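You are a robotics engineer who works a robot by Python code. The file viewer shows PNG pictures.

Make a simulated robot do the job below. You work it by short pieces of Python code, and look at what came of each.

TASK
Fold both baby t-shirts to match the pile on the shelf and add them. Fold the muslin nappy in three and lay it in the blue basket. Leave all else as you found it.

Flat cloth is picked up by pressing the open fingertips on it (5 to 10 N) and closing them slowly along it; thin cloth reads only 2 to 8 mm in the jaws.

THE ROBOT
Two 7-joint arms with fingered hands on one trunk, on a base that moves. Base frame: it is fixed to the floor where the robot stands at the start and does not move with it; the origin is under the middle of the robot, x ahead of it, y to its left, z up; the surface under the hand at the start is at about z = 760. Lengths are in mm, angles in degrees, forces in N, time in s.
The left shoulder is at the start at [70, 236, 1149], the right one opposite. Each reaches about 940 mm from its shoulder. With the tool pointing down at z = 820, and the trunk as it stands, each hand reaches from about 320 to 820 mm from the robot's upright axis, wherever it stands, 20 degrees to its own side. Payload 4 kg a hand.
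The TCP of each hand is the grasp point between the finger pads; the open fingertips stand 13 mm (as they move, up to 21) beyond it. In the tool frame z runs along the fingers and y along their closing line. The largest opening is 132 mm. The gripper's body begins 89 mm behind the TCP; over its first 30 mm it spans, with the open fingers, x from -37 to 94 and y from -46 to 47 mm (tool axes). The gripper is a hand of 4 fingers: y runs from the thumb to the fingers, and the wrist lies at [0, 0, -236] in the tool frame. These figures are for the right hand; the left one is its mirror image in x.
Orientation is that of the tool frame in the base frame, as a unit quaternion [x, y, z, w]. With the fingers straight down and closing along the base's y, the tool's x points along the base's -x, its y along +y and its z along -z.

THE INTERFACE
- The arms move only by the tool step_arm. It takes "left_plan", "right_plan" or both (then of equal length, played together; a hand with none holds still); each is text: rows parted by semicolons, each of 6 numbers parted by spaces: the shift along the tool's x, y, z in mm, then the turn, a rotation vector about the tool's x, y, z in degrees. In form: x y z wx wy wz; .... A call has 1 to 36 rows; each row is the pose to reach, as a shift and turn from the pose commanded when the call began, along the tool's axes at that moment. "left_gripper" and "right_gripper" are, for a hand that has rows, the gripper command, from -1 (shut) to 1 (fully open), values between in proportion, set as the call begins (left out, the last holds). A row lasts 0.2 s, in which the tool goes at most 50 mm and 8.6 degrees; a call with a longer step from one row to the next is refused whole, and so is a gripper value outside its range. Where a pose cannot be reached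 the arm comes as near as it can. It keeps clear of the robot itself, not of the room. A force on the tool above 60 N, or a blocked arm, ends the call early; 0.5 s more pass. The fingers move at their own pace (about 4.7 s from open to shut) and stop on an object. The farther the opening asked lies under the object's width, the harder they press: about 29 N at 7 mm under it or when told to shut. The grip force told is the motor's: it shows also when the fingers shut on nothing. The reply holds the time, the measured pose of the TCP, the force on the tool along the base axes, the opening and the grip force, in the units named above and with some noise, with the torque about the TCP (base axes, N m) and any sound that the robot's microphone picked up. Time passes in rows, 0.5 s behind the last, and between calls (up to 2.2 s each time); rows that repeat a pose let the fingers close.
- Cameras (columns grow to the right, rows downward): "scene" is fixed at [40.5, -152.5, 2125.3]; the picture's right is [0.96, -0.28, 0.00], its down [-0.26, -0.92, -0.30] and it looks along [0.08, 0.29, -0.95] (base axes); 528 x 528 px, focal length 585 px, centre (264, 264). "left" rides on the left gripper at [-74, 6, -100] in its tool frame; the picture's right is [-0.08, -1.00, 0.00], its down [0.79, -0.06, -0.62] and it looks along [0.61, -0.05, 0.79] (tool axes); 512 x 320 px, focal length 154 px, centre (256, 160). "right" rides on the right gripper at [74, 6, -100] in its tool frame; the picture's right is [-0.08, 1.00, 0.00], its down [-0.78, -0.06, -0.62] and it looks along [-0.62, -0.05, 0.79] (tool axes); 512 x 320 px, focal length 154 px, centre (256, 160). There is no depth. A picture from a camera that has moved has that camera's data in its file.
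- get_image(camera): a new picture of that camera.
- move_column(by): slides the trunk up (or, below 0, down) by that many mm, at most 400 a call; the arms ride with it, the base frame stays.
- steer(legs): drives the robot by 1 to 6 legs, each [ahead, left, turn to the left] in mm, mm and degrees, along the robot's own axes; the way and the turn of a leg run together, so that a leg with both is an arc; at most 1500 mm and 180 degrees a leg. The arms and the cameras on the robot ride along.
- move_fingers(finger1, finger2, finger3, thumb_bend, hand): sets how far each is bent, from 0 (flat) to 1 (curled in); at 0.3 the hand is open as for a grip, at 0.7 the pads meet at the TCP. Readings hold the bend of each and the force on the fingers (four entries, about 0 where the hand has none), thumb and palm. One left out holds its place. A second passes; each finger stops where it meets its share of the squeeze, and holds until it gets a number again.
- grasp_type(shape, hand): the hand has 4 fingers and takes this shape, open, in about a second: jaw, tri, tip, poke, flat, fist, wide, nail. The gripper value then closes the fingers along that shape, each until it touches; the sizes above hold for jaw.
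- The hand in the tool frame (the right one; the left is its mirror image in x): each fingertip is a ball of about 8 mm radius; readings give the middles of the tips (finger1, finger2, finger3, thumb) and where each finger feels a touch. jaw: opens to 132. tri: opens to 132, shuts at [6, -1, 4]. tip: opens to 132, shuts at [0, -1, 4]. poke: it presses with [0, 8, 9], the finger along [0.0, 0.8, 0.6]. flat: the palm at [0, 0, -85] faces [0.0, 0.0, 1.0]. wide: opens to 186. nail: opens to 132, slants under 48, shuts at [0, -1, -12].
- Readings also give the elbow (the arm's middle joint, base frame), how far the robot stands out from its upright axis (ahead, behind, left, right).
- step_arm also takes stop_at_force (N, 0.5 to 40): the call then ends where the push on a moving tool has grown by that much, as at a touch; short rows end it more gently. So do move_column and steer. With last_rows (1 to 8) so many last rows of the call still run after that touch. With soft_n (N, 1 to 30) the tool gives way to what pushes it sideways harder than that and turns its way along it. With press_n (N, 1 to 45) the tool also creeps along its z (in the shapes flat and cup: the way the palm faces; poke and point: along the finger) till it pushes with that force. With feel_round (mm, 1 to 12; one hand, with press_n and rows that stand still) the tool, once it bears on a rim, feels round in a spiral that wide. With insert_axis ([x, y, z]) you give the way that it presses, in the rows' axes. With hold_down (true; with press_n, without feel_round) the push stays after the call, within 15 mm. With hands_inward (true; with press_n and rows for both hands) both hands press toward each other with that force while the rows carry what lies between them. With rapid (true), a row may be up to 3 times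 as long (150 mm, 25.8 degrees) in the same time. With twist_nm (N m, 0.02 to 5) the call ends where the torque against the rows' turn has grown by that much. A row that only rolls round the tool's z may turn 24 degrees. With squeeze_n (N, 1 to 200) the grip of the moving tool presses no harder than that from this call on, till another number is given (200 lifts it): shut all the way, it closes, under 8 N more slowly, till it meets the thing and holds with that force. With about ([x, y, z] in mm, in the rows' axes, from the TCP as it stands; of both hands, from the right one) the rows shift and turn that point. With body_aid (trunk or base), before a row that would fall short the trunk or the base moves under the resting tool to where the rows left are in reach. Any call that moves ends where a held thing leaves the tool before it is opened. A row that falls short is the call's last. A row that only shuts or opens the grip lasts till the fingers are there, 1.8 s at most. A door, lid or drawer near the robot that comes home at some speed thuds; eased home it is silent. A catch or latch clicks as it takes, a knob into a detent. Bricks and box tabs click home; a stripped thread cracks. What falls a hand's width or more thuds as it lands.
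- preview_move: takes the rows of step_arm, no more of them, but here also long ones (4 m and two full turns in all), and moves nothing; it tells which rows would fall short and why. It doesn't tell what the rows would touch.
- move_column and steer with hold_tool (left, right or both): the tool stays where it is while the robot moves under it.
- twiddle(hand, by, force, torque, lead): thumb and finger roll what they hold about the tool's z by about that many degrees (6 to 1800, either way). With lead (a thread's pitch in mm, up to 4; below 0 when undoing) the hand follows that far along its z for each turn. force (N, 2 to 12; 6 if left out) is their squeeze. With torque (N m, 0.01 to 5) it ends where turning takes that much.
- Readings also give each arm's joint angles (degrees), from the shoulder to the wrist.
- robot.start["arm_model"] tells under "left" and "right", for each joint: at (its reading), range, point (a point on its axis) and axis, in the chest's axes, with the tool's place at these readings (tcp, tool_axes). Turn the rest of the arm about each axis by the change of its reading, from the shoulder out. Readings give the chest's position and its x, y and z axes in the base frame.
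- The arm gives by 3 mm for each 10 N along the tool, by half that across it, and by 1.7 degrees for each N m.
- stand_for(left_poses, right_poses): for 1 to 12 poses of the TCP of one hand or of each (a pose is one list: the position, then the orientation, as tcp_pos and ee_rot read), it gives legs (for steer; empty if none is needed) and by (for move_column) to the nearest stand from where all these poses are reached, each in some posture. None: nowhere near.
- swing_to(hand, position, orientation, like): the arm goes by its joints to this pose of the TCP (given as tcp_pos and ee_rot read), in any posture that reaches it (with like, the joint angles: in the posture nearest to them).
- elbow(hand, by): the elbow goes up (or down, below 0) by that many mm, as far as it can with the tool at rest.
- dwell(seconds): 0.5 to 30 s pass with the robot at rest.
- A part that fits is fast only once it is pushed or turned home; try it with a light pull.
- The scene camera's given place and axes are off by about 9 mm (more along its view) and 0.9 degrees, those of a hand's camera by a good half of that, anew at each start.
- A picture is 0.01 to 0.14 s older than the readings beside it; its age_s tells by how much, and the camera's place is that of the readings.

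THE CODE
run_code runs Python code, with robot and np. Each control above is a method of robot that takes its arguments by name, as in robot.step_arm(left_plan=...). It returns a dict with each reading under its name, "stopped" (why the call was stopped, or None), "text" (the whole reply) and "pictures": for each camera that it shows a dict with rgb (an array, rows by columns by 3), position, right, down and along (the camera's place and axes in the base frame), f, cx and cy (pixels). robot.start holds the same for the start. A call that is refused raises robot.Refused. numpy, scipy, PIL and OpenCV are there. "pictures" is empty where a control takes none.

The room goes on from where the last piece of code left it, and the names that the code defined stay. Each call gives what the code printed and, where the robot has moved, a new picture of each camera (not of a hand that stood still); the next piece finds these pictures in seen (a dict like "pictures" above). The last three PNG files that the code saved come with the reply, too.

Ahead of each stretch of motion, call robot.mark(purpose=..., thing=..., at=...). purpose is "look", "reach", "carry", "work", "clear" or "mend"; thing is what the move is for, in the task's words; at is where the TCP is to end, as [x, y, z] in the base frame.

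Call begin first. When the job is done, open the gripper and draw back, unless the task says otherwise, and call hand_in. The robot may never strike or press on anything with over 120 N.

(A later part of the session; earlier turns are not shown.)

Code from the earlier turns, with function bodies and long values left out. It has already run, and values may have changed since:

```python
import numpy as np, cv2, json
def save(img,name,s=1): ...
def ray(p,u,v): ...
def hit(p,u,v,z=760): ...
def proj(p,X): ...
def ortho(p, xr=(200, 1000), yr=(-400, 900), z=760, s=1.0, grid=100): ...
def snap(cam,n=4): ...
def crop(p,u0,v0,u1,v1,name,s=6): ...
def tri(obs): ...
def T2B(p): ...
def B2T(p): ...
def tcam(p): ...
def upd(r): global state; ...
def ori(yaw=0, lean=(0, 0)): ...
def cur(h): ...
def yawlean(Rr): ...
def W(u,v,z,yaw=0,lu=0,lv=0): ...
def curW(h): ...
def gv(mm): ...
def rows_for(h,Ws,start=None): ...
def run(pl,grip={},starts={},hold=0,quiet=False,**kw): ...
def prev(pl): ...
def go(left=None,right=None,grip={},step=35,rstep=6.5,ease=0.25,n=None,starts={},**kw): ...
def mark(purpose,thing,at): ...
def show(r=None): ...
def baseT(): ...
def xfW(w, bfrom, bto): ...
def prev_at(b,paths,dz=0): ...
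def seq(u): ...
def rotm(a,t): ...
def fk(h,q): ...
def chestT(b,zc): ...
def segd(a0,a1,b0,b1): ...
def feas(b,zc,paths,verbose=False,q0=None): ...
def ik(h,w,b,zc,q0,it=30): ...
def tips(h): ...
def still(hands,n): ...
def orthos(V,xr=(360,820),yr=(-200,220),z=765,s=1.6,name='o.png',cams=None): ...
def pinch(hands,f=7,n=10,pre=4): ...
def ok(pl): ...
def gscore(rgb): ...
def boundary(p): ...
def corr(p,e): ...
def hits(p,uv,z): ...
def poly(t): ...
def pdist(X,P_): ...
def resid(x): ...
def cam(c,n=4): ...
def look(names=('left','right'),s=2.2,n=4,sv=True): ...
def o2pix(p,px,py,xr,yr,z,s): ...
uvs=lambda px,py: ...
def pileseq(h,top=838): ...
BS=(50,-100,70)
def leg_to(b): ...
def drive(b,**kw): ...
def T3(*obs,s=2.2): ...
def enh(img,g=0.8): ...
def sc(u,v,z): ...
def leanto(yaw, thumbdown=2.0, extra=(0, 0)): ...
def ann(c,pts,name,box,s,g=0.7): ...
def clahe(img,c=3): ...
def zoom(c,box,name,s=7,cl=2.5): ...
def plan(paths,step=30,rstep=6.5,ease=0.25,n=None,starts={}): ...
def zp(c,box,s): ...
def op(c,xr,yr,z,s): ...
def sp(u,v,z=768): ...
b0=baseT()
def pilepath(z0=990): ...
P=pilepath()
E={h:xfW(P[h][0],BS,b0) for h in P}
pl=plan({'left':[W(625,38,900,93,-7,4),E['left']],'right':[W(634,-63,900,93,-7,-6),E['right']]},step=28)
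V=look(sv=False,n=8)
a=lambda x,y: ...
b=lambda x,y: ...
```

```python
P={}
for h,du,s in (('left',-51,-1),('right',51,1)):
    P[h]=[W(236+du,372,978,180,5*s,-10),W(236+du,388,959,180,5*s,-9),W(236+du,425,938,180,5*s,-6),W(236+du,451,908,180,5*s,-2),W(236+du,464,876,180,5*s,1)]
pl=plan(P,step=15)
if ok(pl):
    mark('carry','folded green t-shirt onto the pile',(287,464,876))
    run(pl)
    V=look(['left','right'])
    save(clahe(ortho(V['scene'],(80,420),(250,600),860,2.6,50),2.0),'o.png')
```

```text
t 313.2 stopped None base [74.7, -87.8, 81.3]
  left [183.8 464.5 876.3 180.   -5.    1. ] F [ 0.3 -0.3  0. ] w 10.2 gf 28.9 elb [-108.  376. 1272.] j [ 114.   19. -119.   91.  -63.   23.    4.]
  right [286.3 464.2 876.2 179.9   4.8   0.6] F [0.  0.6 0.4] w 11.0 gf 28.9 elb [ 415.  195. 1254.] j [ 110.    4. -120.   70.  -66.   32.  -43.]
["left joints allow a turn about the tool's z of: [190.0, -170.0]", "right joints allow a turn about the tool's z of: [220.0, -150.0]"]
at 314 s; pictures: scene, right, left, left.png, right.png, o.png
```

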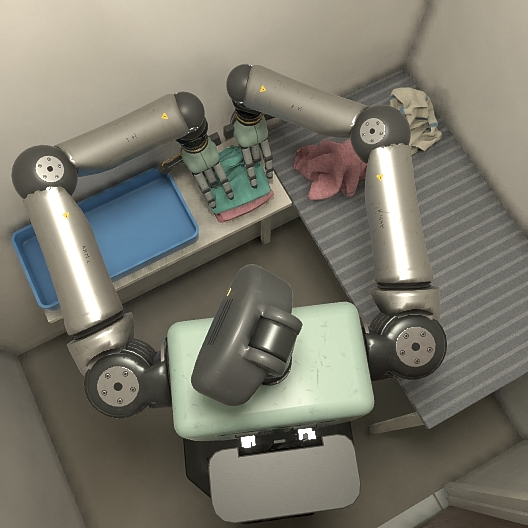

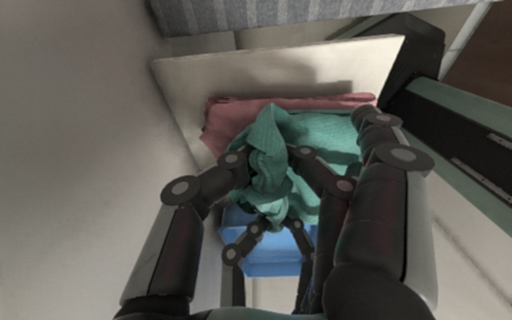

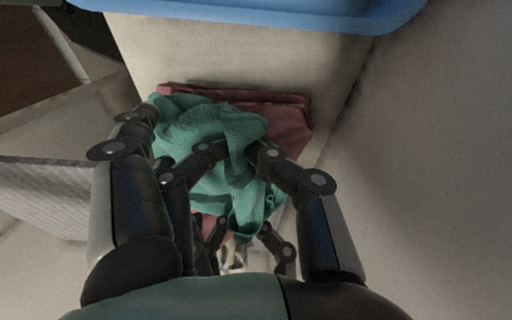

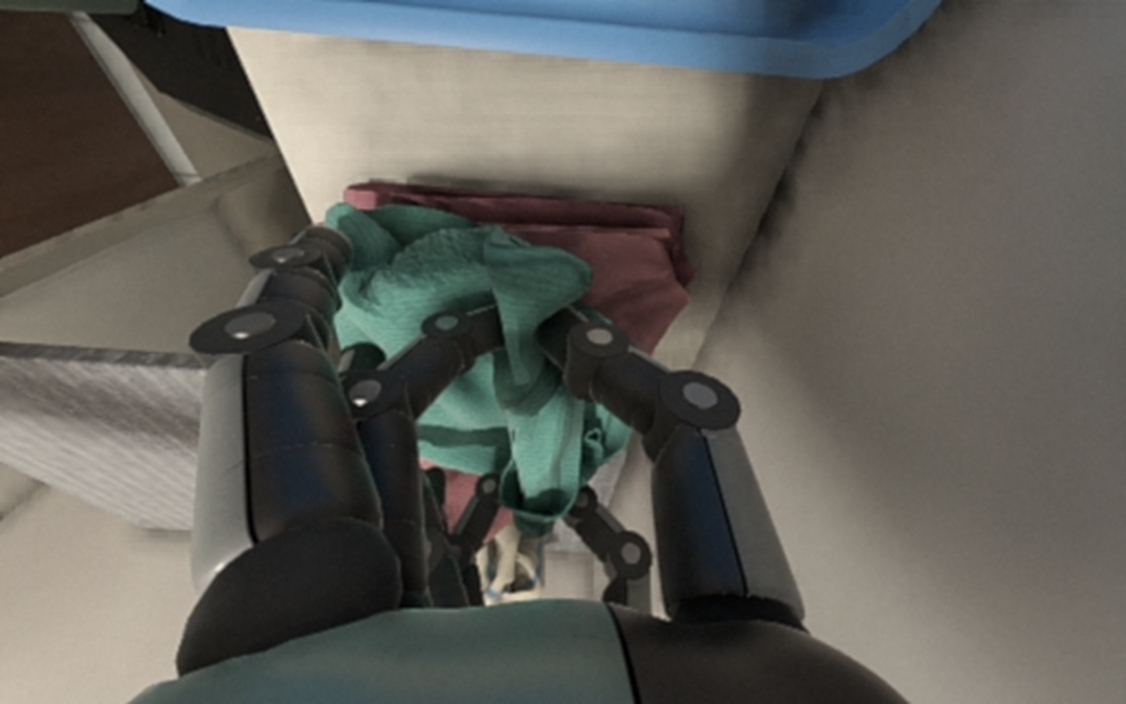

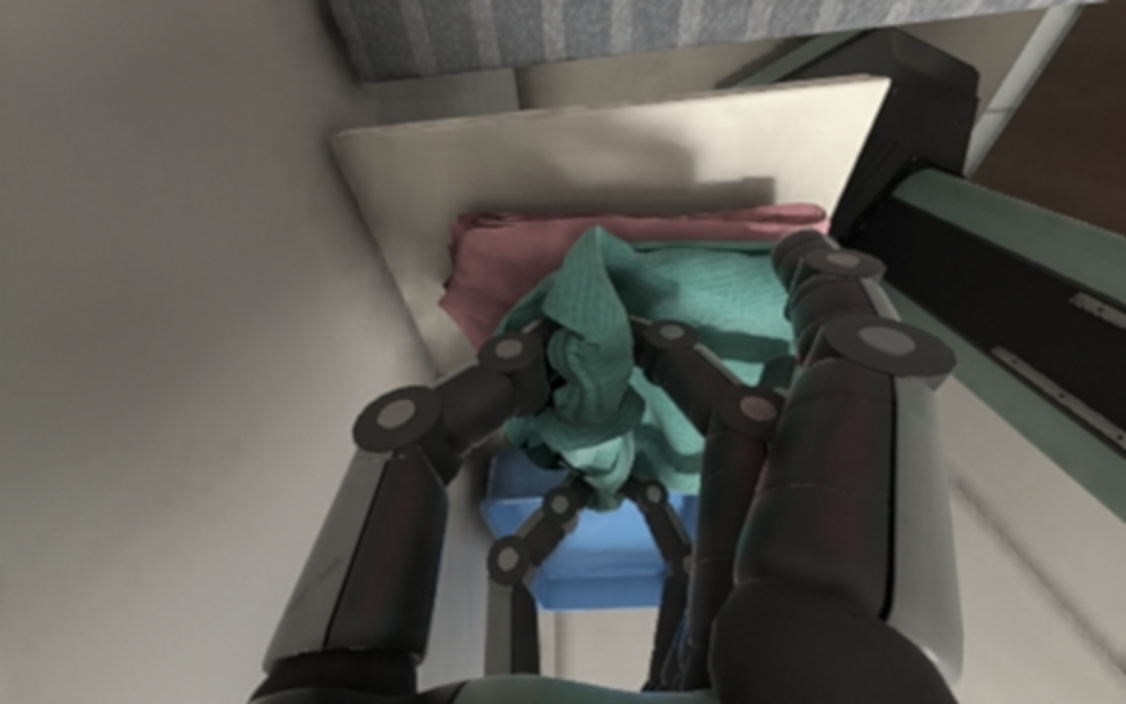

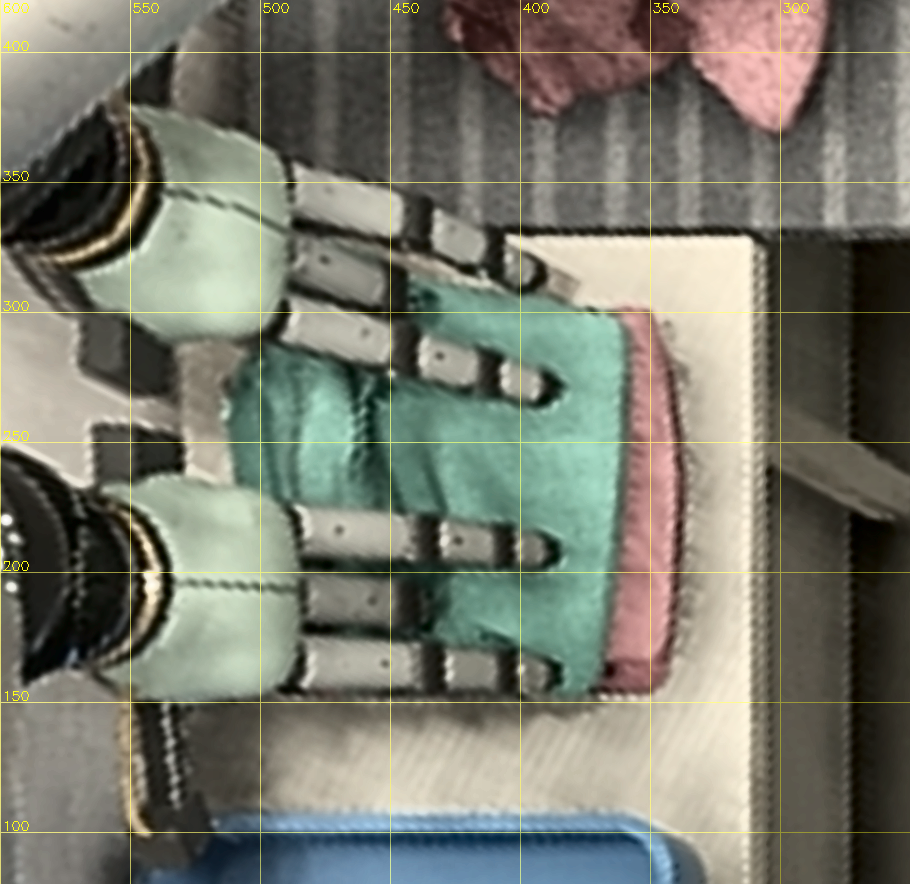

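```python
pl=plan({h:[W(236+du,450,869,180,5*s,1)] for h,du,s in (('left',-51,-1),('right',51,1))},n=4)
run(pl,quiet=True)
pl=plan({h:[W(236+du,450,885,180,5*s,0),W(236+du*1.5,425,960,180,5*s,-5)] for h,du,s in (('left',-51,-1),('right',51,1))},step=16)
pl={h:np.vstack([[curW(h)]*4,p]) for h,p in pl.items()}
if ok(pl):
    mark('clear','folded green t-shirt on the pile',(312,425,960))
    run(pl,grip={'left':42,'right':42})
    V=look(['left','right'])
    orthos(V,(100,380),(290,580),865,2.2,'o.png')
```

```text
t 321.6 stopped None base [74.7, -87.8, 81.3]
  left [159.7 425.7 959.8 180.1  -5.1  -4.9] F [-0.1  0.  -0.7] w 41.8 gf 0.1 elb [-151.  352. 1326.] j [ 125.   24. -114.  107.  -68.   21.   13.]
  right [313.  425.  959.9 180.1   5.3  -5.2] F [-0.1  0.2  0.4] w 42.2 gf 0.1 elb [ 478.  137. 1308.] j [ 120.   18. -114.   89.  -68.   28.  -38.]
["left joints allow a turn about the tool's z of: [200.0, -160.0]", "right joints allow a turn about the tool's z of: [210.0, -150.0]"]
at 322 s; pictures: scene, right, left, left.png, right.png, o.png
```

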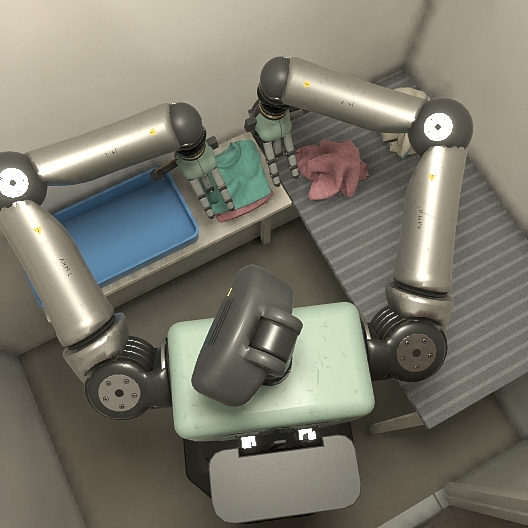

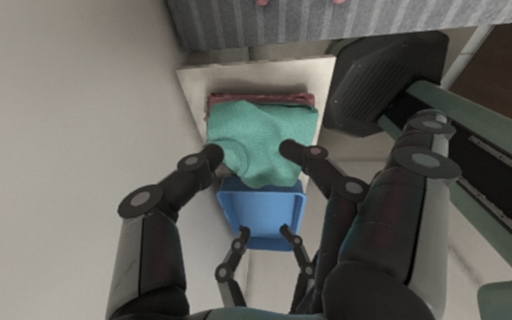

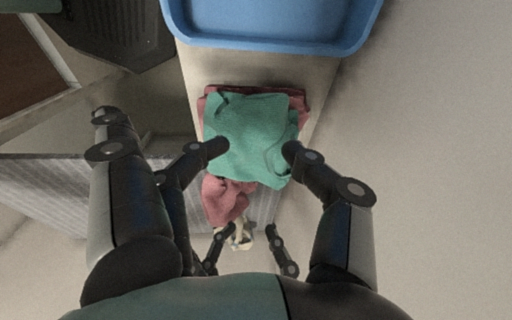

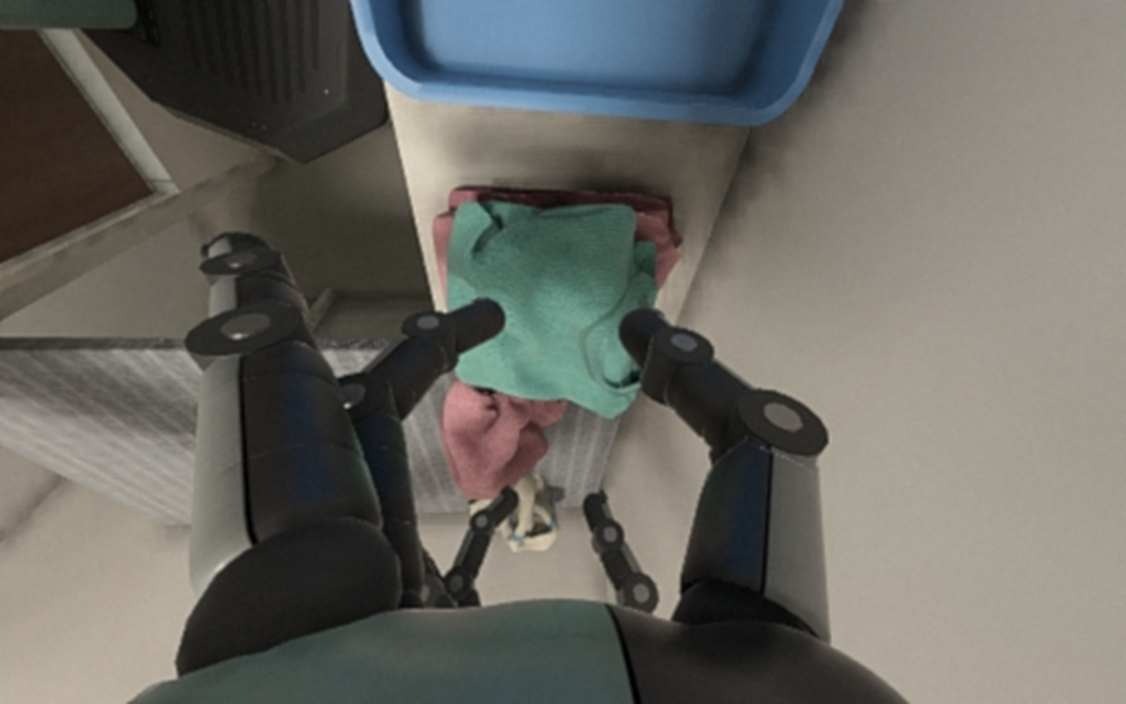

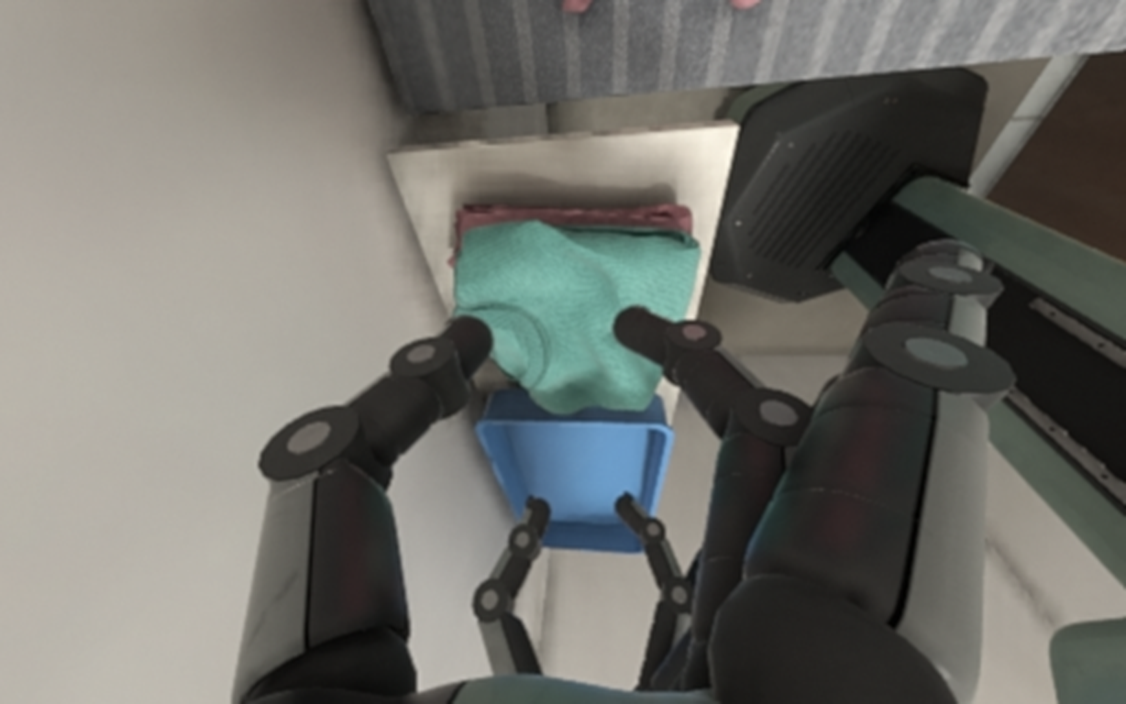

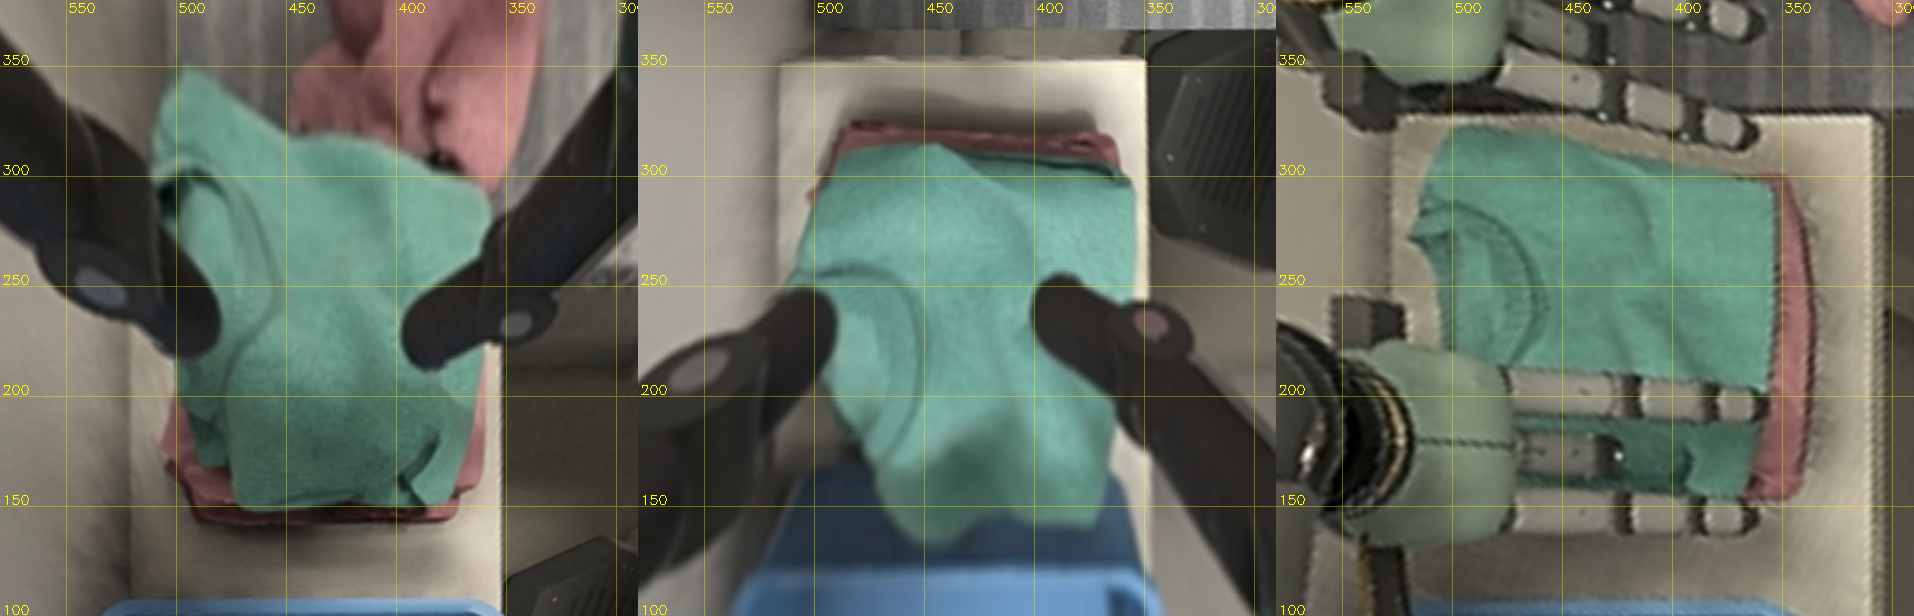

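```python
V=look(sv=False,n=10)
zoom('left',(185,75,325,200),'l.png',8,2)
zoom('right',(190,80,330,200),'r.png',8,2)
zoom('scene',(190,120,300,235),'s.png',9,2)
```

```text
at 322 s; pictures: l.png, r.png, s.png
```

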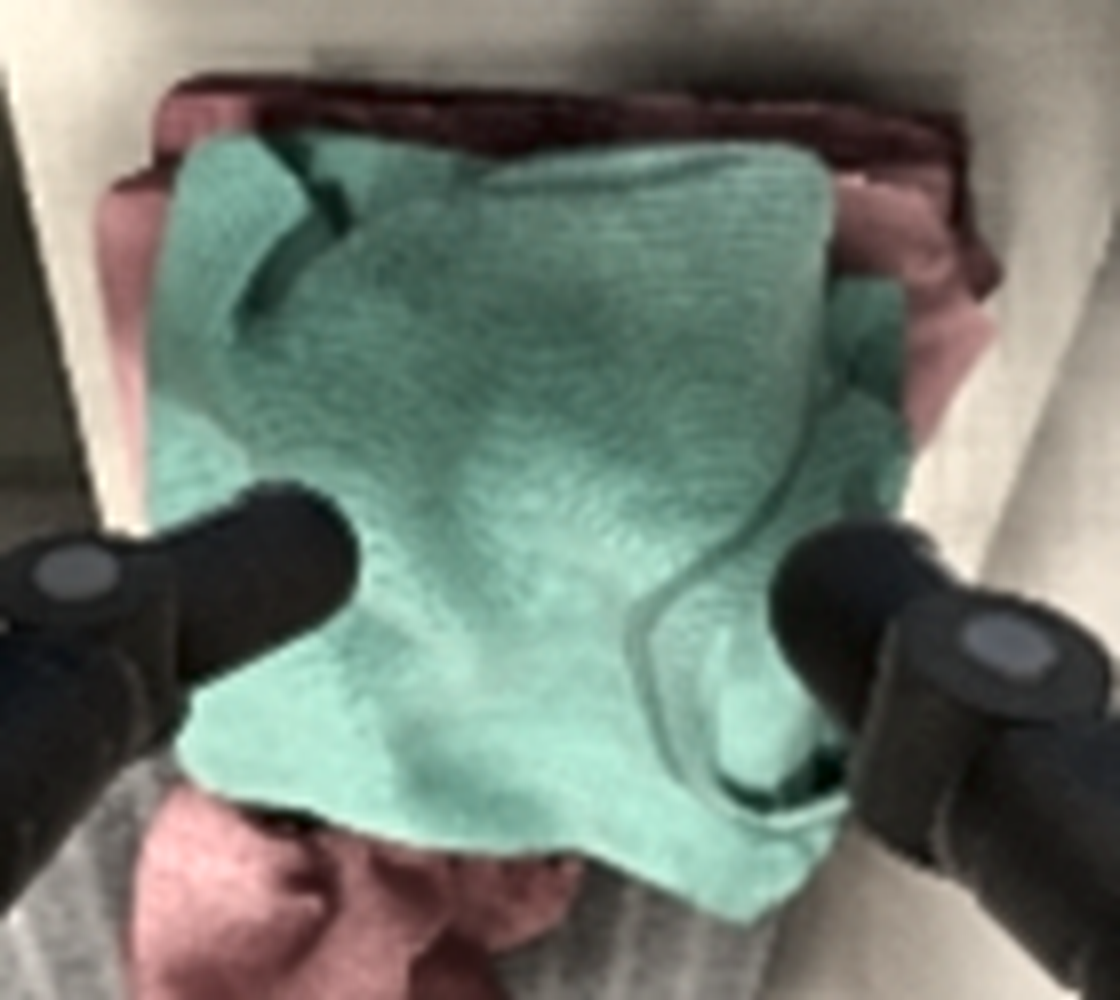

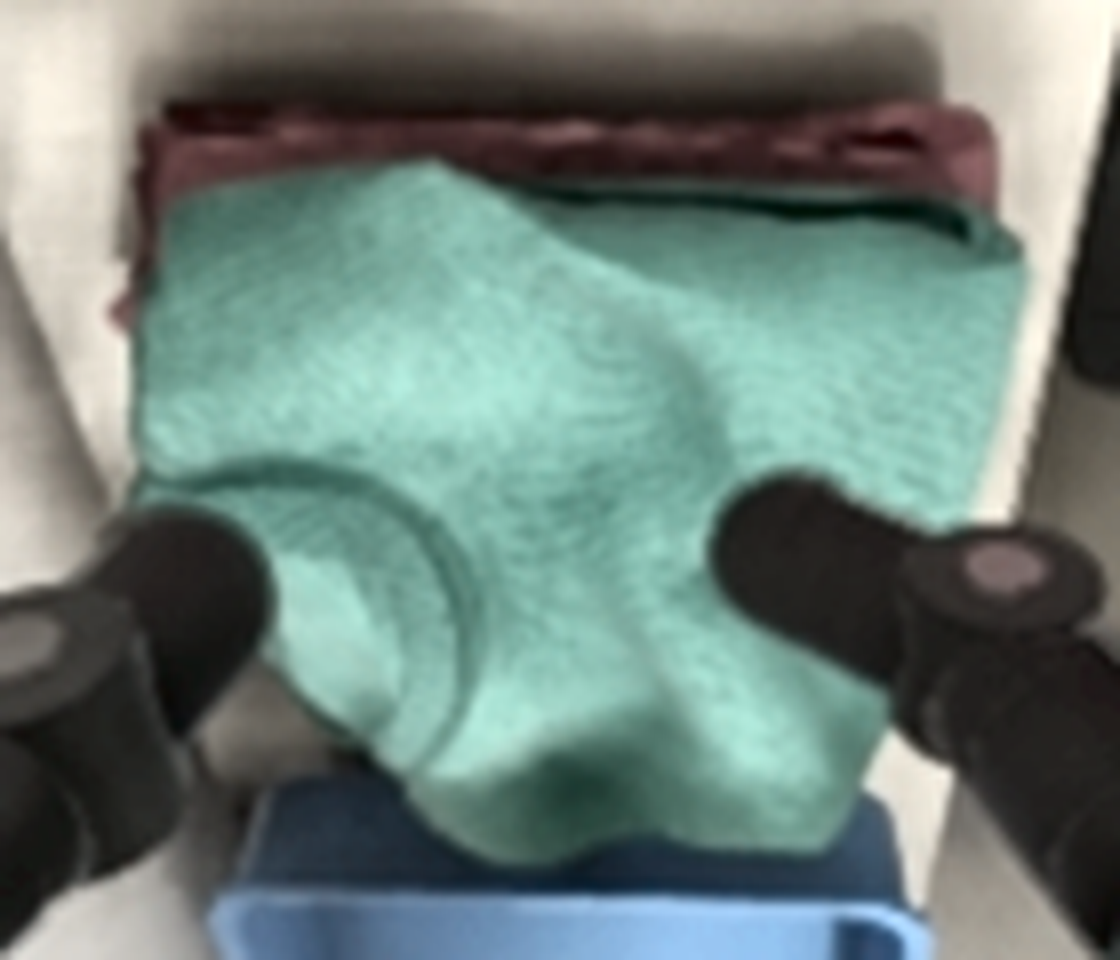

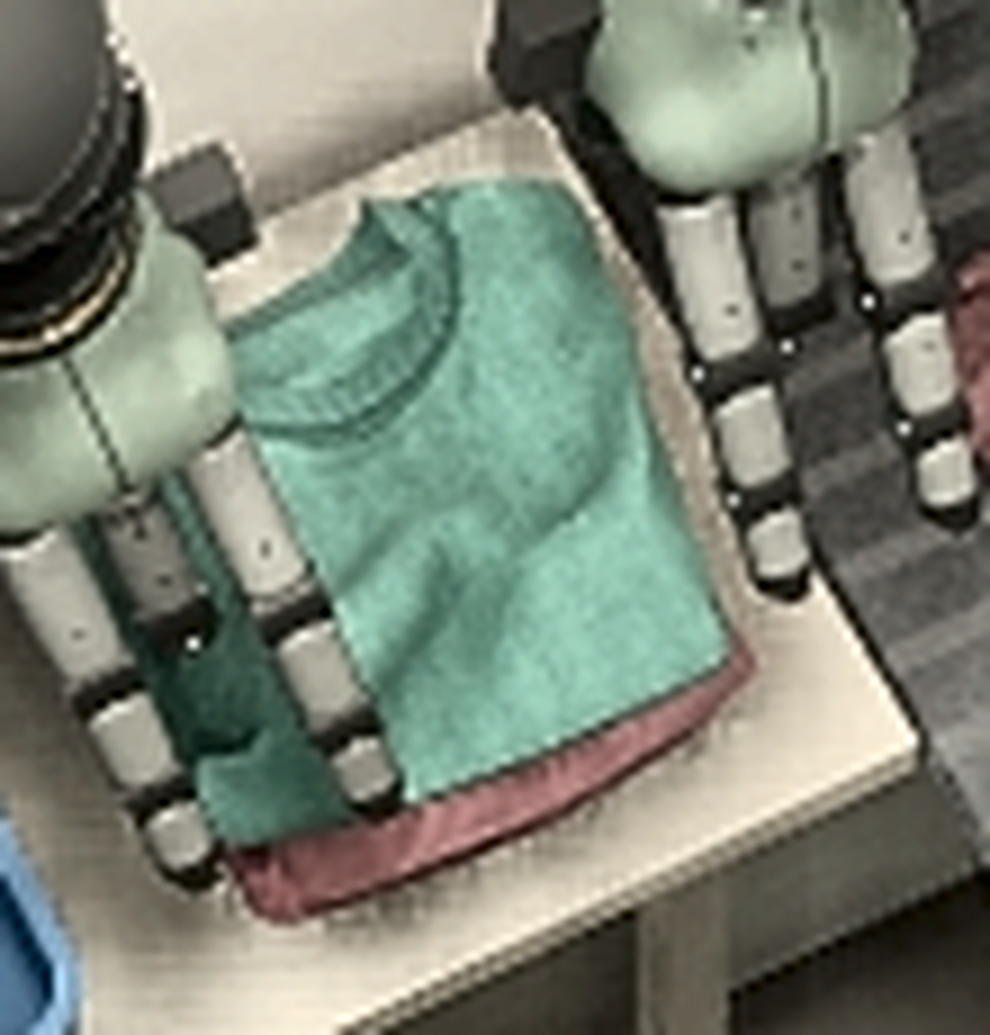

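```python
L=zp('left',(185,75,325,200),8); Rr=zp('right',(190,80,330,200),8); S=zp('scene',(190,120,300,235),9)
print('neck low',tri([L(635,620),Rr(470,640)]),tri([L(635,620),Rr(470,640),S(345,432)]))
print('fold right corner',tri([L(178,740),Rr(1022,255),S(725,645)]))
print('fold left corner',tri([L(205,145),Rr(830,845),S(228,845)]))
print('right shoulder',tri([L(750,920),Rr(165,215),S(560,185)]),tri([L(750,920),S(560,185)]))
print('left shoulder z',[ (z,hit(*L(822,160),z).round(),hit(*Rr(520,865),z).round()) for z in (850,865,880)])
print('right collar tip',tri([Rr(135,495),S(368,200)]))
print('hem left corner',[hit(*L(900,283),z).round() for z in (843,850)])
print('pile corners',hit(*L(100,200),838).round(),hit(*Rr(990,130),835).round())
print('basket rim',[ (z,hit(V['left'],400/2.2,85/2.2,z).round(),hit(V['right'],668/2.2,432/2.2,z).round()) for z in (850,865,880,895)])
```

```text
neck low (array([228.9, 448. , 880.6]), [1.2, 1.2]) (array([230.6, 449.1, 881.9]), [2.0, 2.6, 3.4])
fold right corner (array([293.1, 356.1, 857.6]), [5.1, 2.5, 6.0])
fold left corner (array([152.5, 373.2, 866.4]), [5.8, 3.6, 5.5])
right shoulder (array([316.2, 484.6, 885.9]), [1.7, 5.2, 3.6]) (array([315. , 486.3, 888.3]), [0.9, 0.9])
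left shoulder z [(850, array([155., 475., 850.]), array([112., 450., 850.])), (865, array([150., 471., 865.]), array([134., 447., 865.])), (880, array([144., 466., 880.]), array([155., 444., 880.]))]
right collar tip (array([267.9, 503.5, 886.4]), [4.2, 4.2])
hem left corner [array([179., 497., 843.]), array([176., 494., 850.])]
pile corners [173. 355. 838.] [303. 356. 835.]
basket rim [(850, array([105., 354., 850.]), array([ 85., 343., 850.])), (865, array([103., 359., 865.]), array([108., 348., 865.])), (880, array([101., 363., 880.]), array([132., 353., 880.])), (895, array([ 99., 367., 895.]), array([156., 358., 895.]))]
at 322 s; pictures: none, as the robot has not moved
```

```python
pl=plan({'left':[W(176,423,915,180,-3,-2),W(178,422,868,180,-3,0)],'right':[W(292,421,915,180,3,-2),W(289,420,868,180,3,0)]},step=20)
if ok(pl):
    mark('work','smooth the green t-shirt on the pile',(289,420,860))
    run(pl,grip={'left':44,'right':54})
    r=upd(robot.step_arm(**still(['left','right'],5),press_n=3)); show(r)
    V=look(['left','right'])
```

```text
t 323.2 stopped None base [74.7, -87.8, 81.3]
  left [177.6 421.9 868.3 180.1  -3.   -0.1] F [ 0.  -0.4  1.9] w 43.4 gf 0.1 elb [-110.  375. 1276.] j [ 114.   19. -118.  100.  -64.   18.   12.]
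  right [289.1 419.6 867.9 179.7   3.    0.2] F [0.1 0.4 0.9] w 53.6 gf 0.0 elb [ 450.  178. 1261.] j [ 111.   11. -117.   85.  -66.   24.  -36.]
["left joints allow a turn about the tool's z of: [190.0, -160.0]", "right joints allow a turn about the tool's z of: [210.0, -150.0]"]
t 324.5 stopped None base [74.7, -87.8, 81.3]
  left [177.7 421.6 867.5 180.1  -3.   -0.1] F [ 0.4 -0.3  2.5] w 44.2 gf 0.0 elb [-110.  375. 1275.] j [ 114.   19. -118.  100.  -63.   18.   12.]
  right [289.  419.5 865.8 179.7   3.    0.2] F [-0.   0.3  1.2] w 54.1 gf 0.2 elb [ 450.  178. 1259.] j [ 111.   11. -117.   85.  -66.   24.  -36.]
["left joints allow a turn about the tool's z of: [190.0, -160.0]", "right joints allow a turn about the tool's z of: [210.0, -150.0]"]
at 325 s; pictures: scene, right, left, left.png, right.png
```

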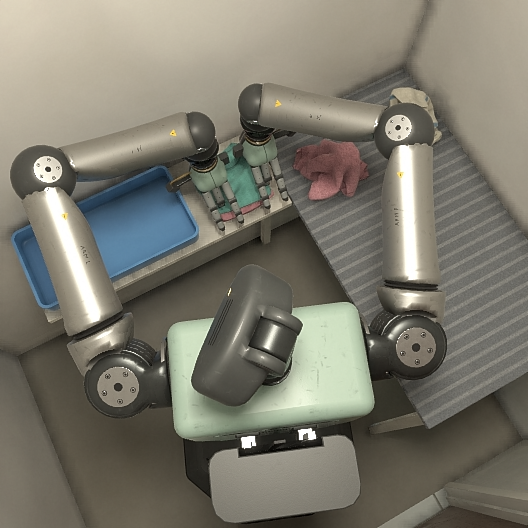

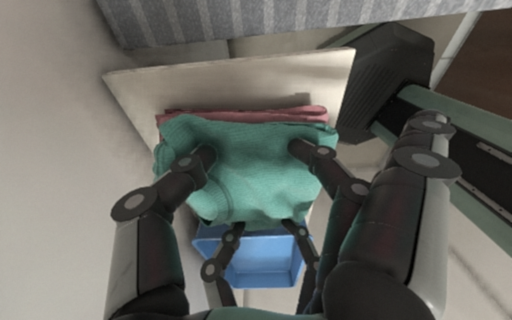

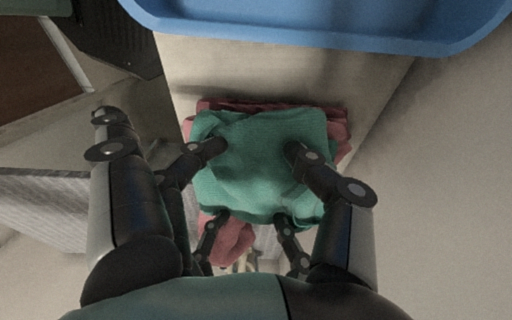

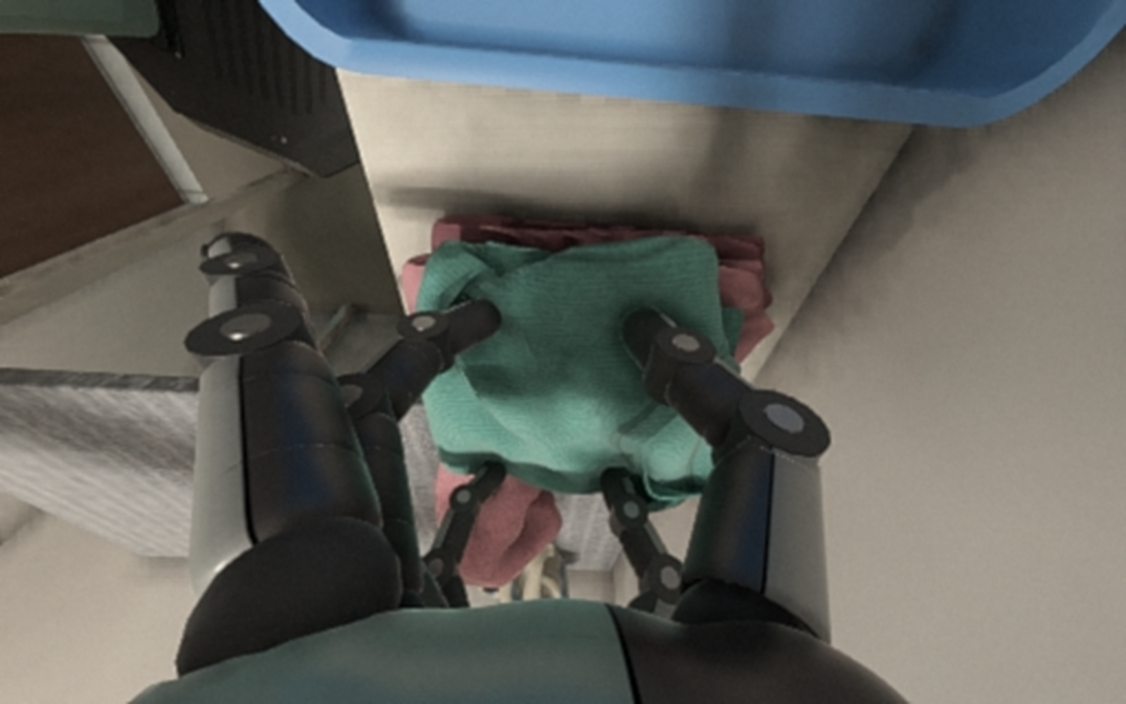

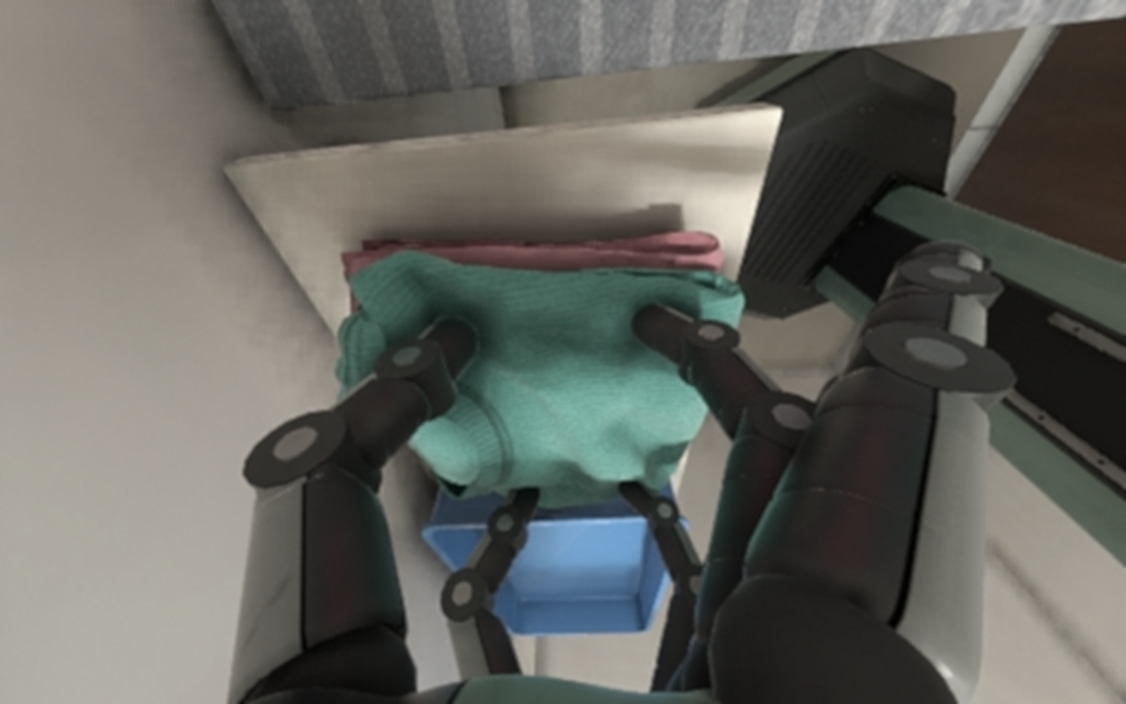

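```python
r=upd(robot.step_arm(**still(['left','right'],8),press_n=3,left_gripper=gv(84),right_gripper=gv(72))); show(r)
pl=plan({'left':[W(176,422,900,180,-3,0),W(150,415,965,180,-4,-4)],'right':[W(291,420,900,180,3,0),W(335,405,965,180,4,-4)]},step=24)
mark('clear','folded green t-shirt on the pile',(335,405,965))
run(pl)
V=look(['left','right'])
orthos(V,(100,380),(290,580),868,2.2,'o.png')
```

```text
t 328.5 stopped None base [74.7, -87.8, 81.3]
  left [177.9 422.1 861.  180.1  -3.   -0.3] F [0.  0.5 3. ] w 21.1 gf 0.9 elb [-109.  377. 1271.] j [ 114.   19. -118.  100.  -63.   18.   12.]
  right [288.8 419.6 861.5 179.7   3.    0.1] F [-0.   0.9  2.8] w 27.0 gf 0.4 elb [ 451.  179. 1257.] j [ 110.   11. -117.   85.  -66.   24.  -36.]
["left joints allow a turn about the tool's z of: [190.0, -160.0]", "right joints allow a turn about the tool's z of: [210.0, -150.0]"]
t 330.5 stopped None base [74.7, -87.8, 81.3]
  left [151.  414.5 964.3 179.8  -3.9  -4.1] F [-0.  -0.5 -0.4] w 58.9 gf 0.1 elb [-155.  350. 1329.] j [ 126.   25. -113.  108.  -70.   23.   13.]
  right [334.6 405.2 964.2 180.    4.   -3.9] F [-0.1  0.2 -0.2] w 71.2 gf 0.0 elb [ 493.  125. 1310.] j [ 121.   21. -114.   92.  -71.   28.  -40.]
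["left joints allow a turn about the tool's z of: [200.0, -160.0]", "right joints allow a turn about the tool's z of: [210.0, -150.0]"]
at 331 s; pictures: scene, right, left, left.png, right.png, o.png
```

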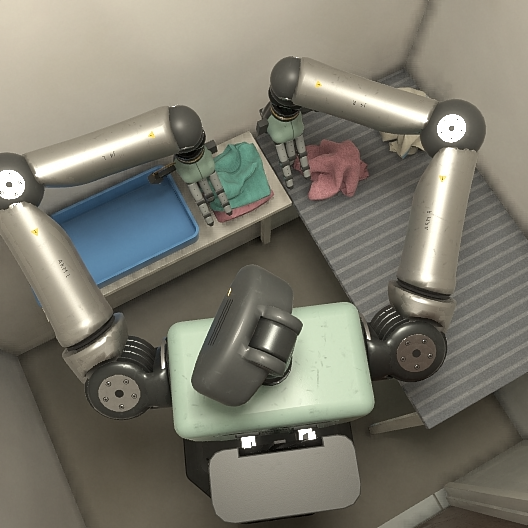

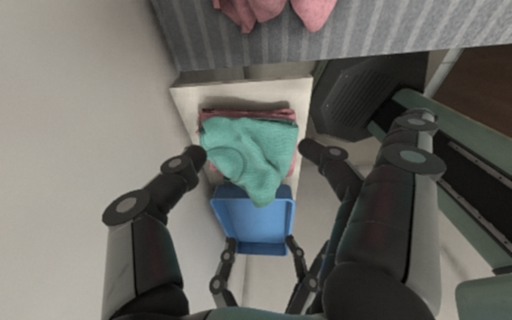

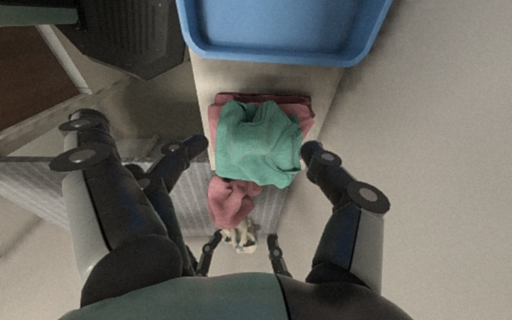

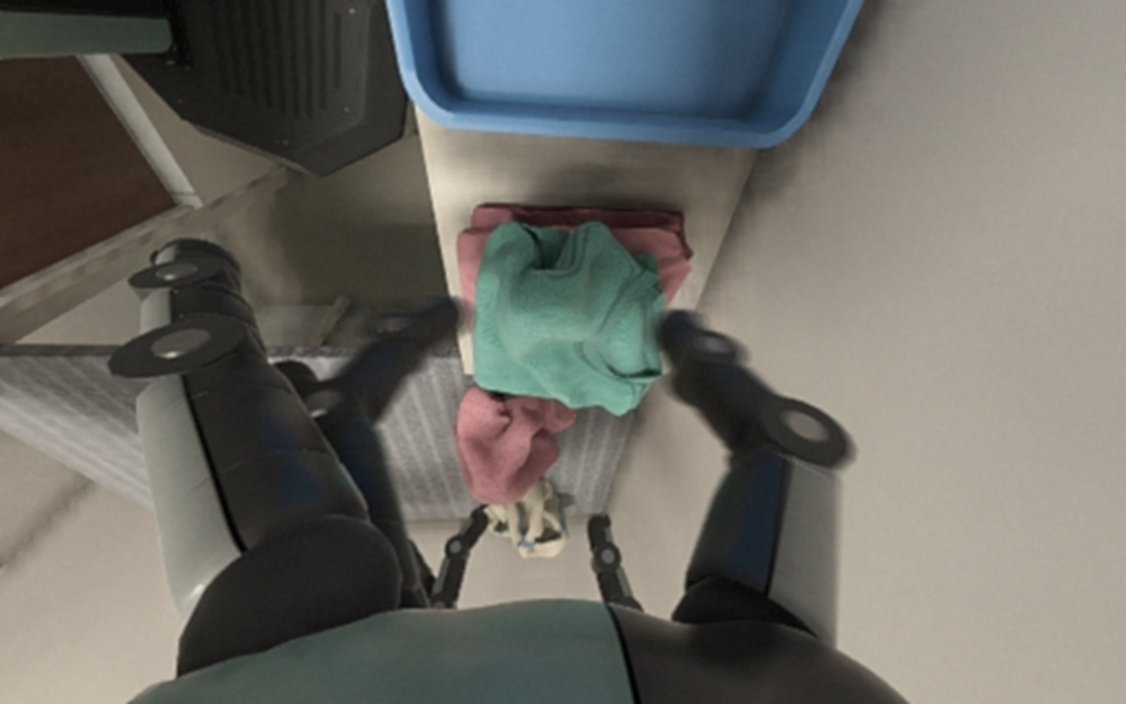

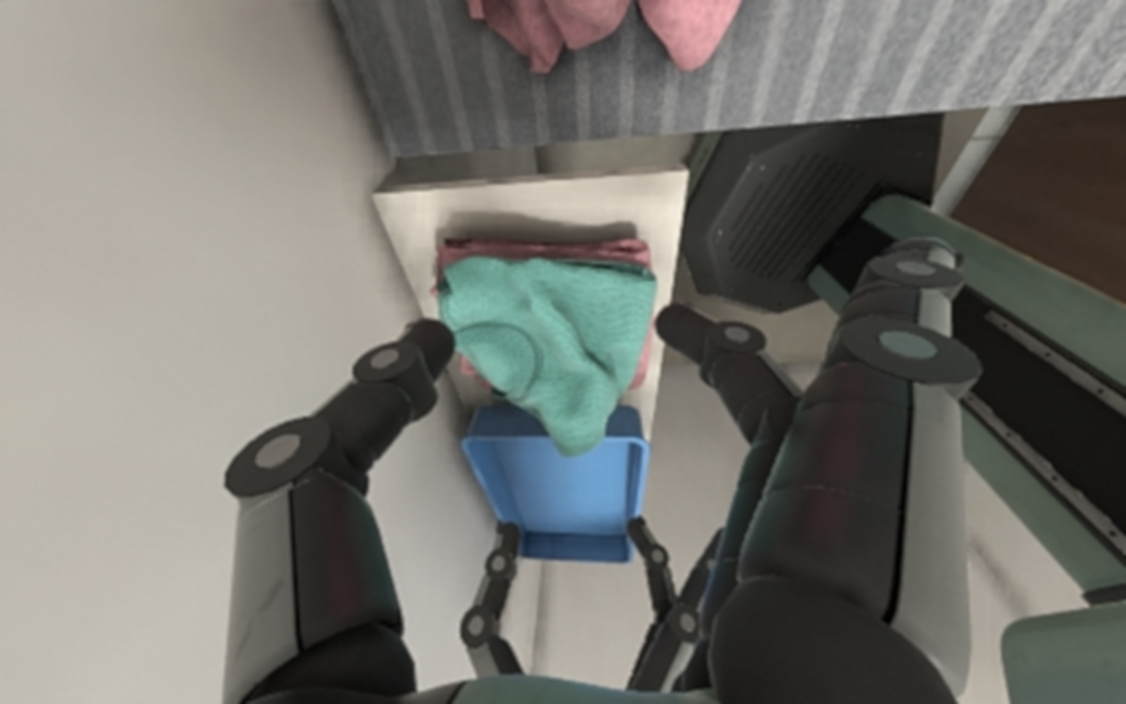

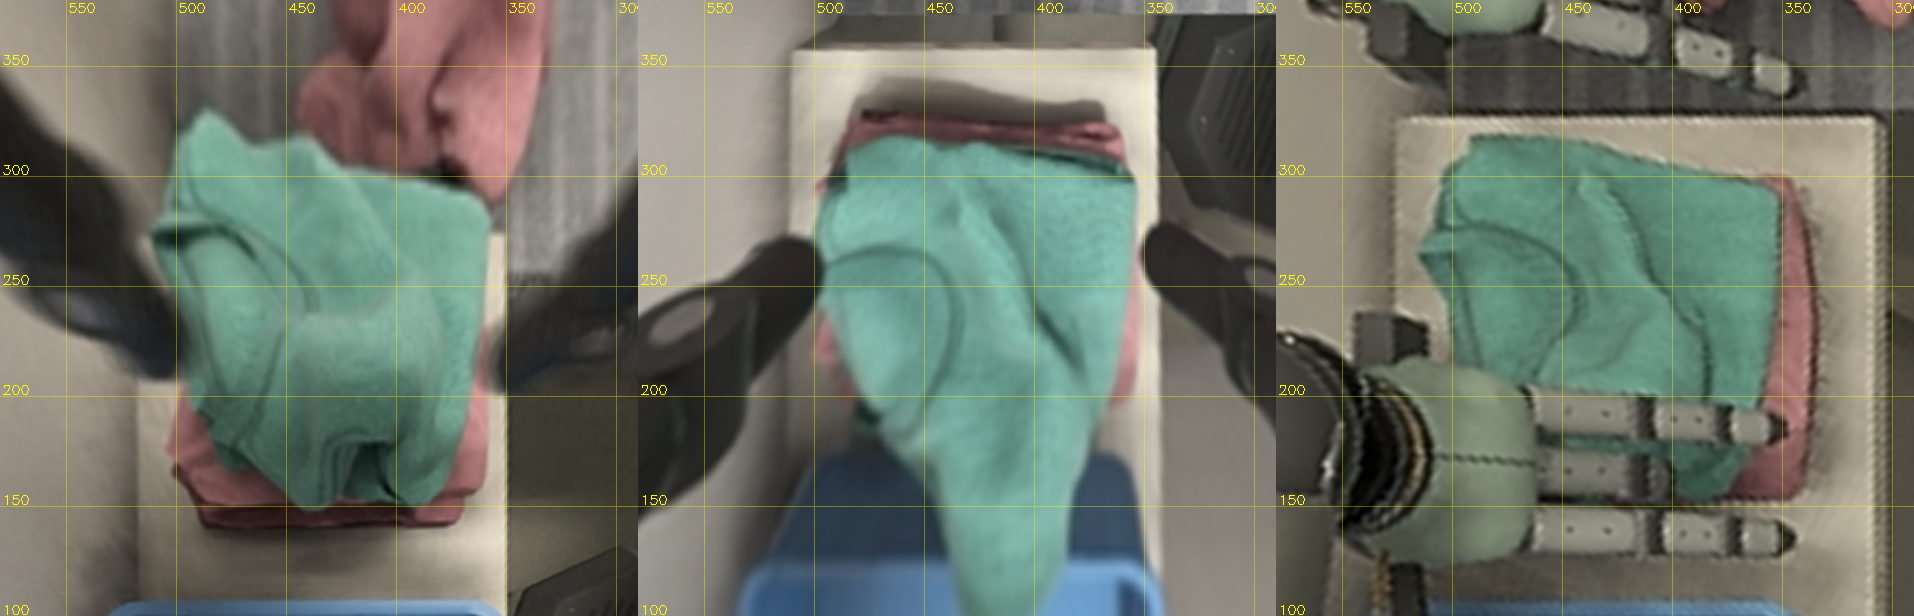

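```python
print(gv(84),gv(72),gv(44))
print(r['text'])
V=look(sv=False,n=10)
zoom('left',(195,80,325,200),'l.png',8,2)
zoom('right',(185,100,315,215),'r.png',8,2)
zoom('scene',(190,120,300,235),'s.png',9,2)
```

```text
0.2727272727272727 0.09090909090909083 -0.33333333333333337
clock: 328.5
left_tcp_pos: [84.7, 450.2, 861.0]
left_ee_rot: [0.994, 0.107, 0.026, -0.005]
left_force: [-0.1, 0.5, 3.0]
left_mean force: [0.06, 0.78, 2.58]
left_moment: [0.07, 0.02, -0.01]
left_grip_width: 21.1
left_grip_force: 0.9
left_shape: tip
left_bend: [0.03, 0.64, 0.03, 0.65]
left_finger forces: [0.0, 0.0, 0.1, 0.0, 0.1, 0.0]
left_fingertips: [[-23.2, 100.5, -10.5], [0.3, 18.7, 3.6], [22.9, 99.9, -10.0], [-0.8, -17.9, 3.8]]
left_joint angles: [113.6, 18.7, -118.3, 100.2, -63.1, 17.5, 11.7]
left_elbow: [-186.0, 345.0, 1271.0]
right_tcp_pos: [193.6, 471.2, 861.5]
right_ee_rot: [0.994, 0.104, -0.026, 0.004]
right_force: [-0.2, 0.9, 2.8]
right_mean force: [-0.09, 0.89, 2.92]
right_moment: [0.02, -0.03, 0.0]
right_grip_width: 27.0
right_grip_force: 0.4
right_shape: tip
right_bend: [0.04, 0.64, 0.04, 0.62]
right_finger forces: [0.1, 0.0, 0.0, 0.0, 0.1, 0.0]
right_fingertips: [[23.0, 99.4, -8.7], [-0.6, 18.9, 3.7], [-22.8, 99.3, -9.0], [-0.2, -23.2, 3.2]]
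right_joint angles: [110.4, 10.7, -117.4, 84.8, -65.8, 23.7, -36.1]
right_elbow: [403.0, 270.0, 1257.0]
left joints allow a turn about the tool's z of: [190.0, -160.0]
right joints allow a turn about the tool's z of: [210.0, -150.0]
trunk travel left (down, up): [-629.0, 311.0]
robot x, y, heading: [74.7, -87.8, 81.3]
stands out: [640.0, 290.0, 390.0, 350.0]
chest position: [73.7, -80.1, 1149.0]
chest axes: [[0.1505, 0.9886, -0.0038], [-0.9886, 0.1505, -0.0003], [0.0003, 0.0038, 1.0]]
at 331 s; pictures: l.png, r.png, s.png
```

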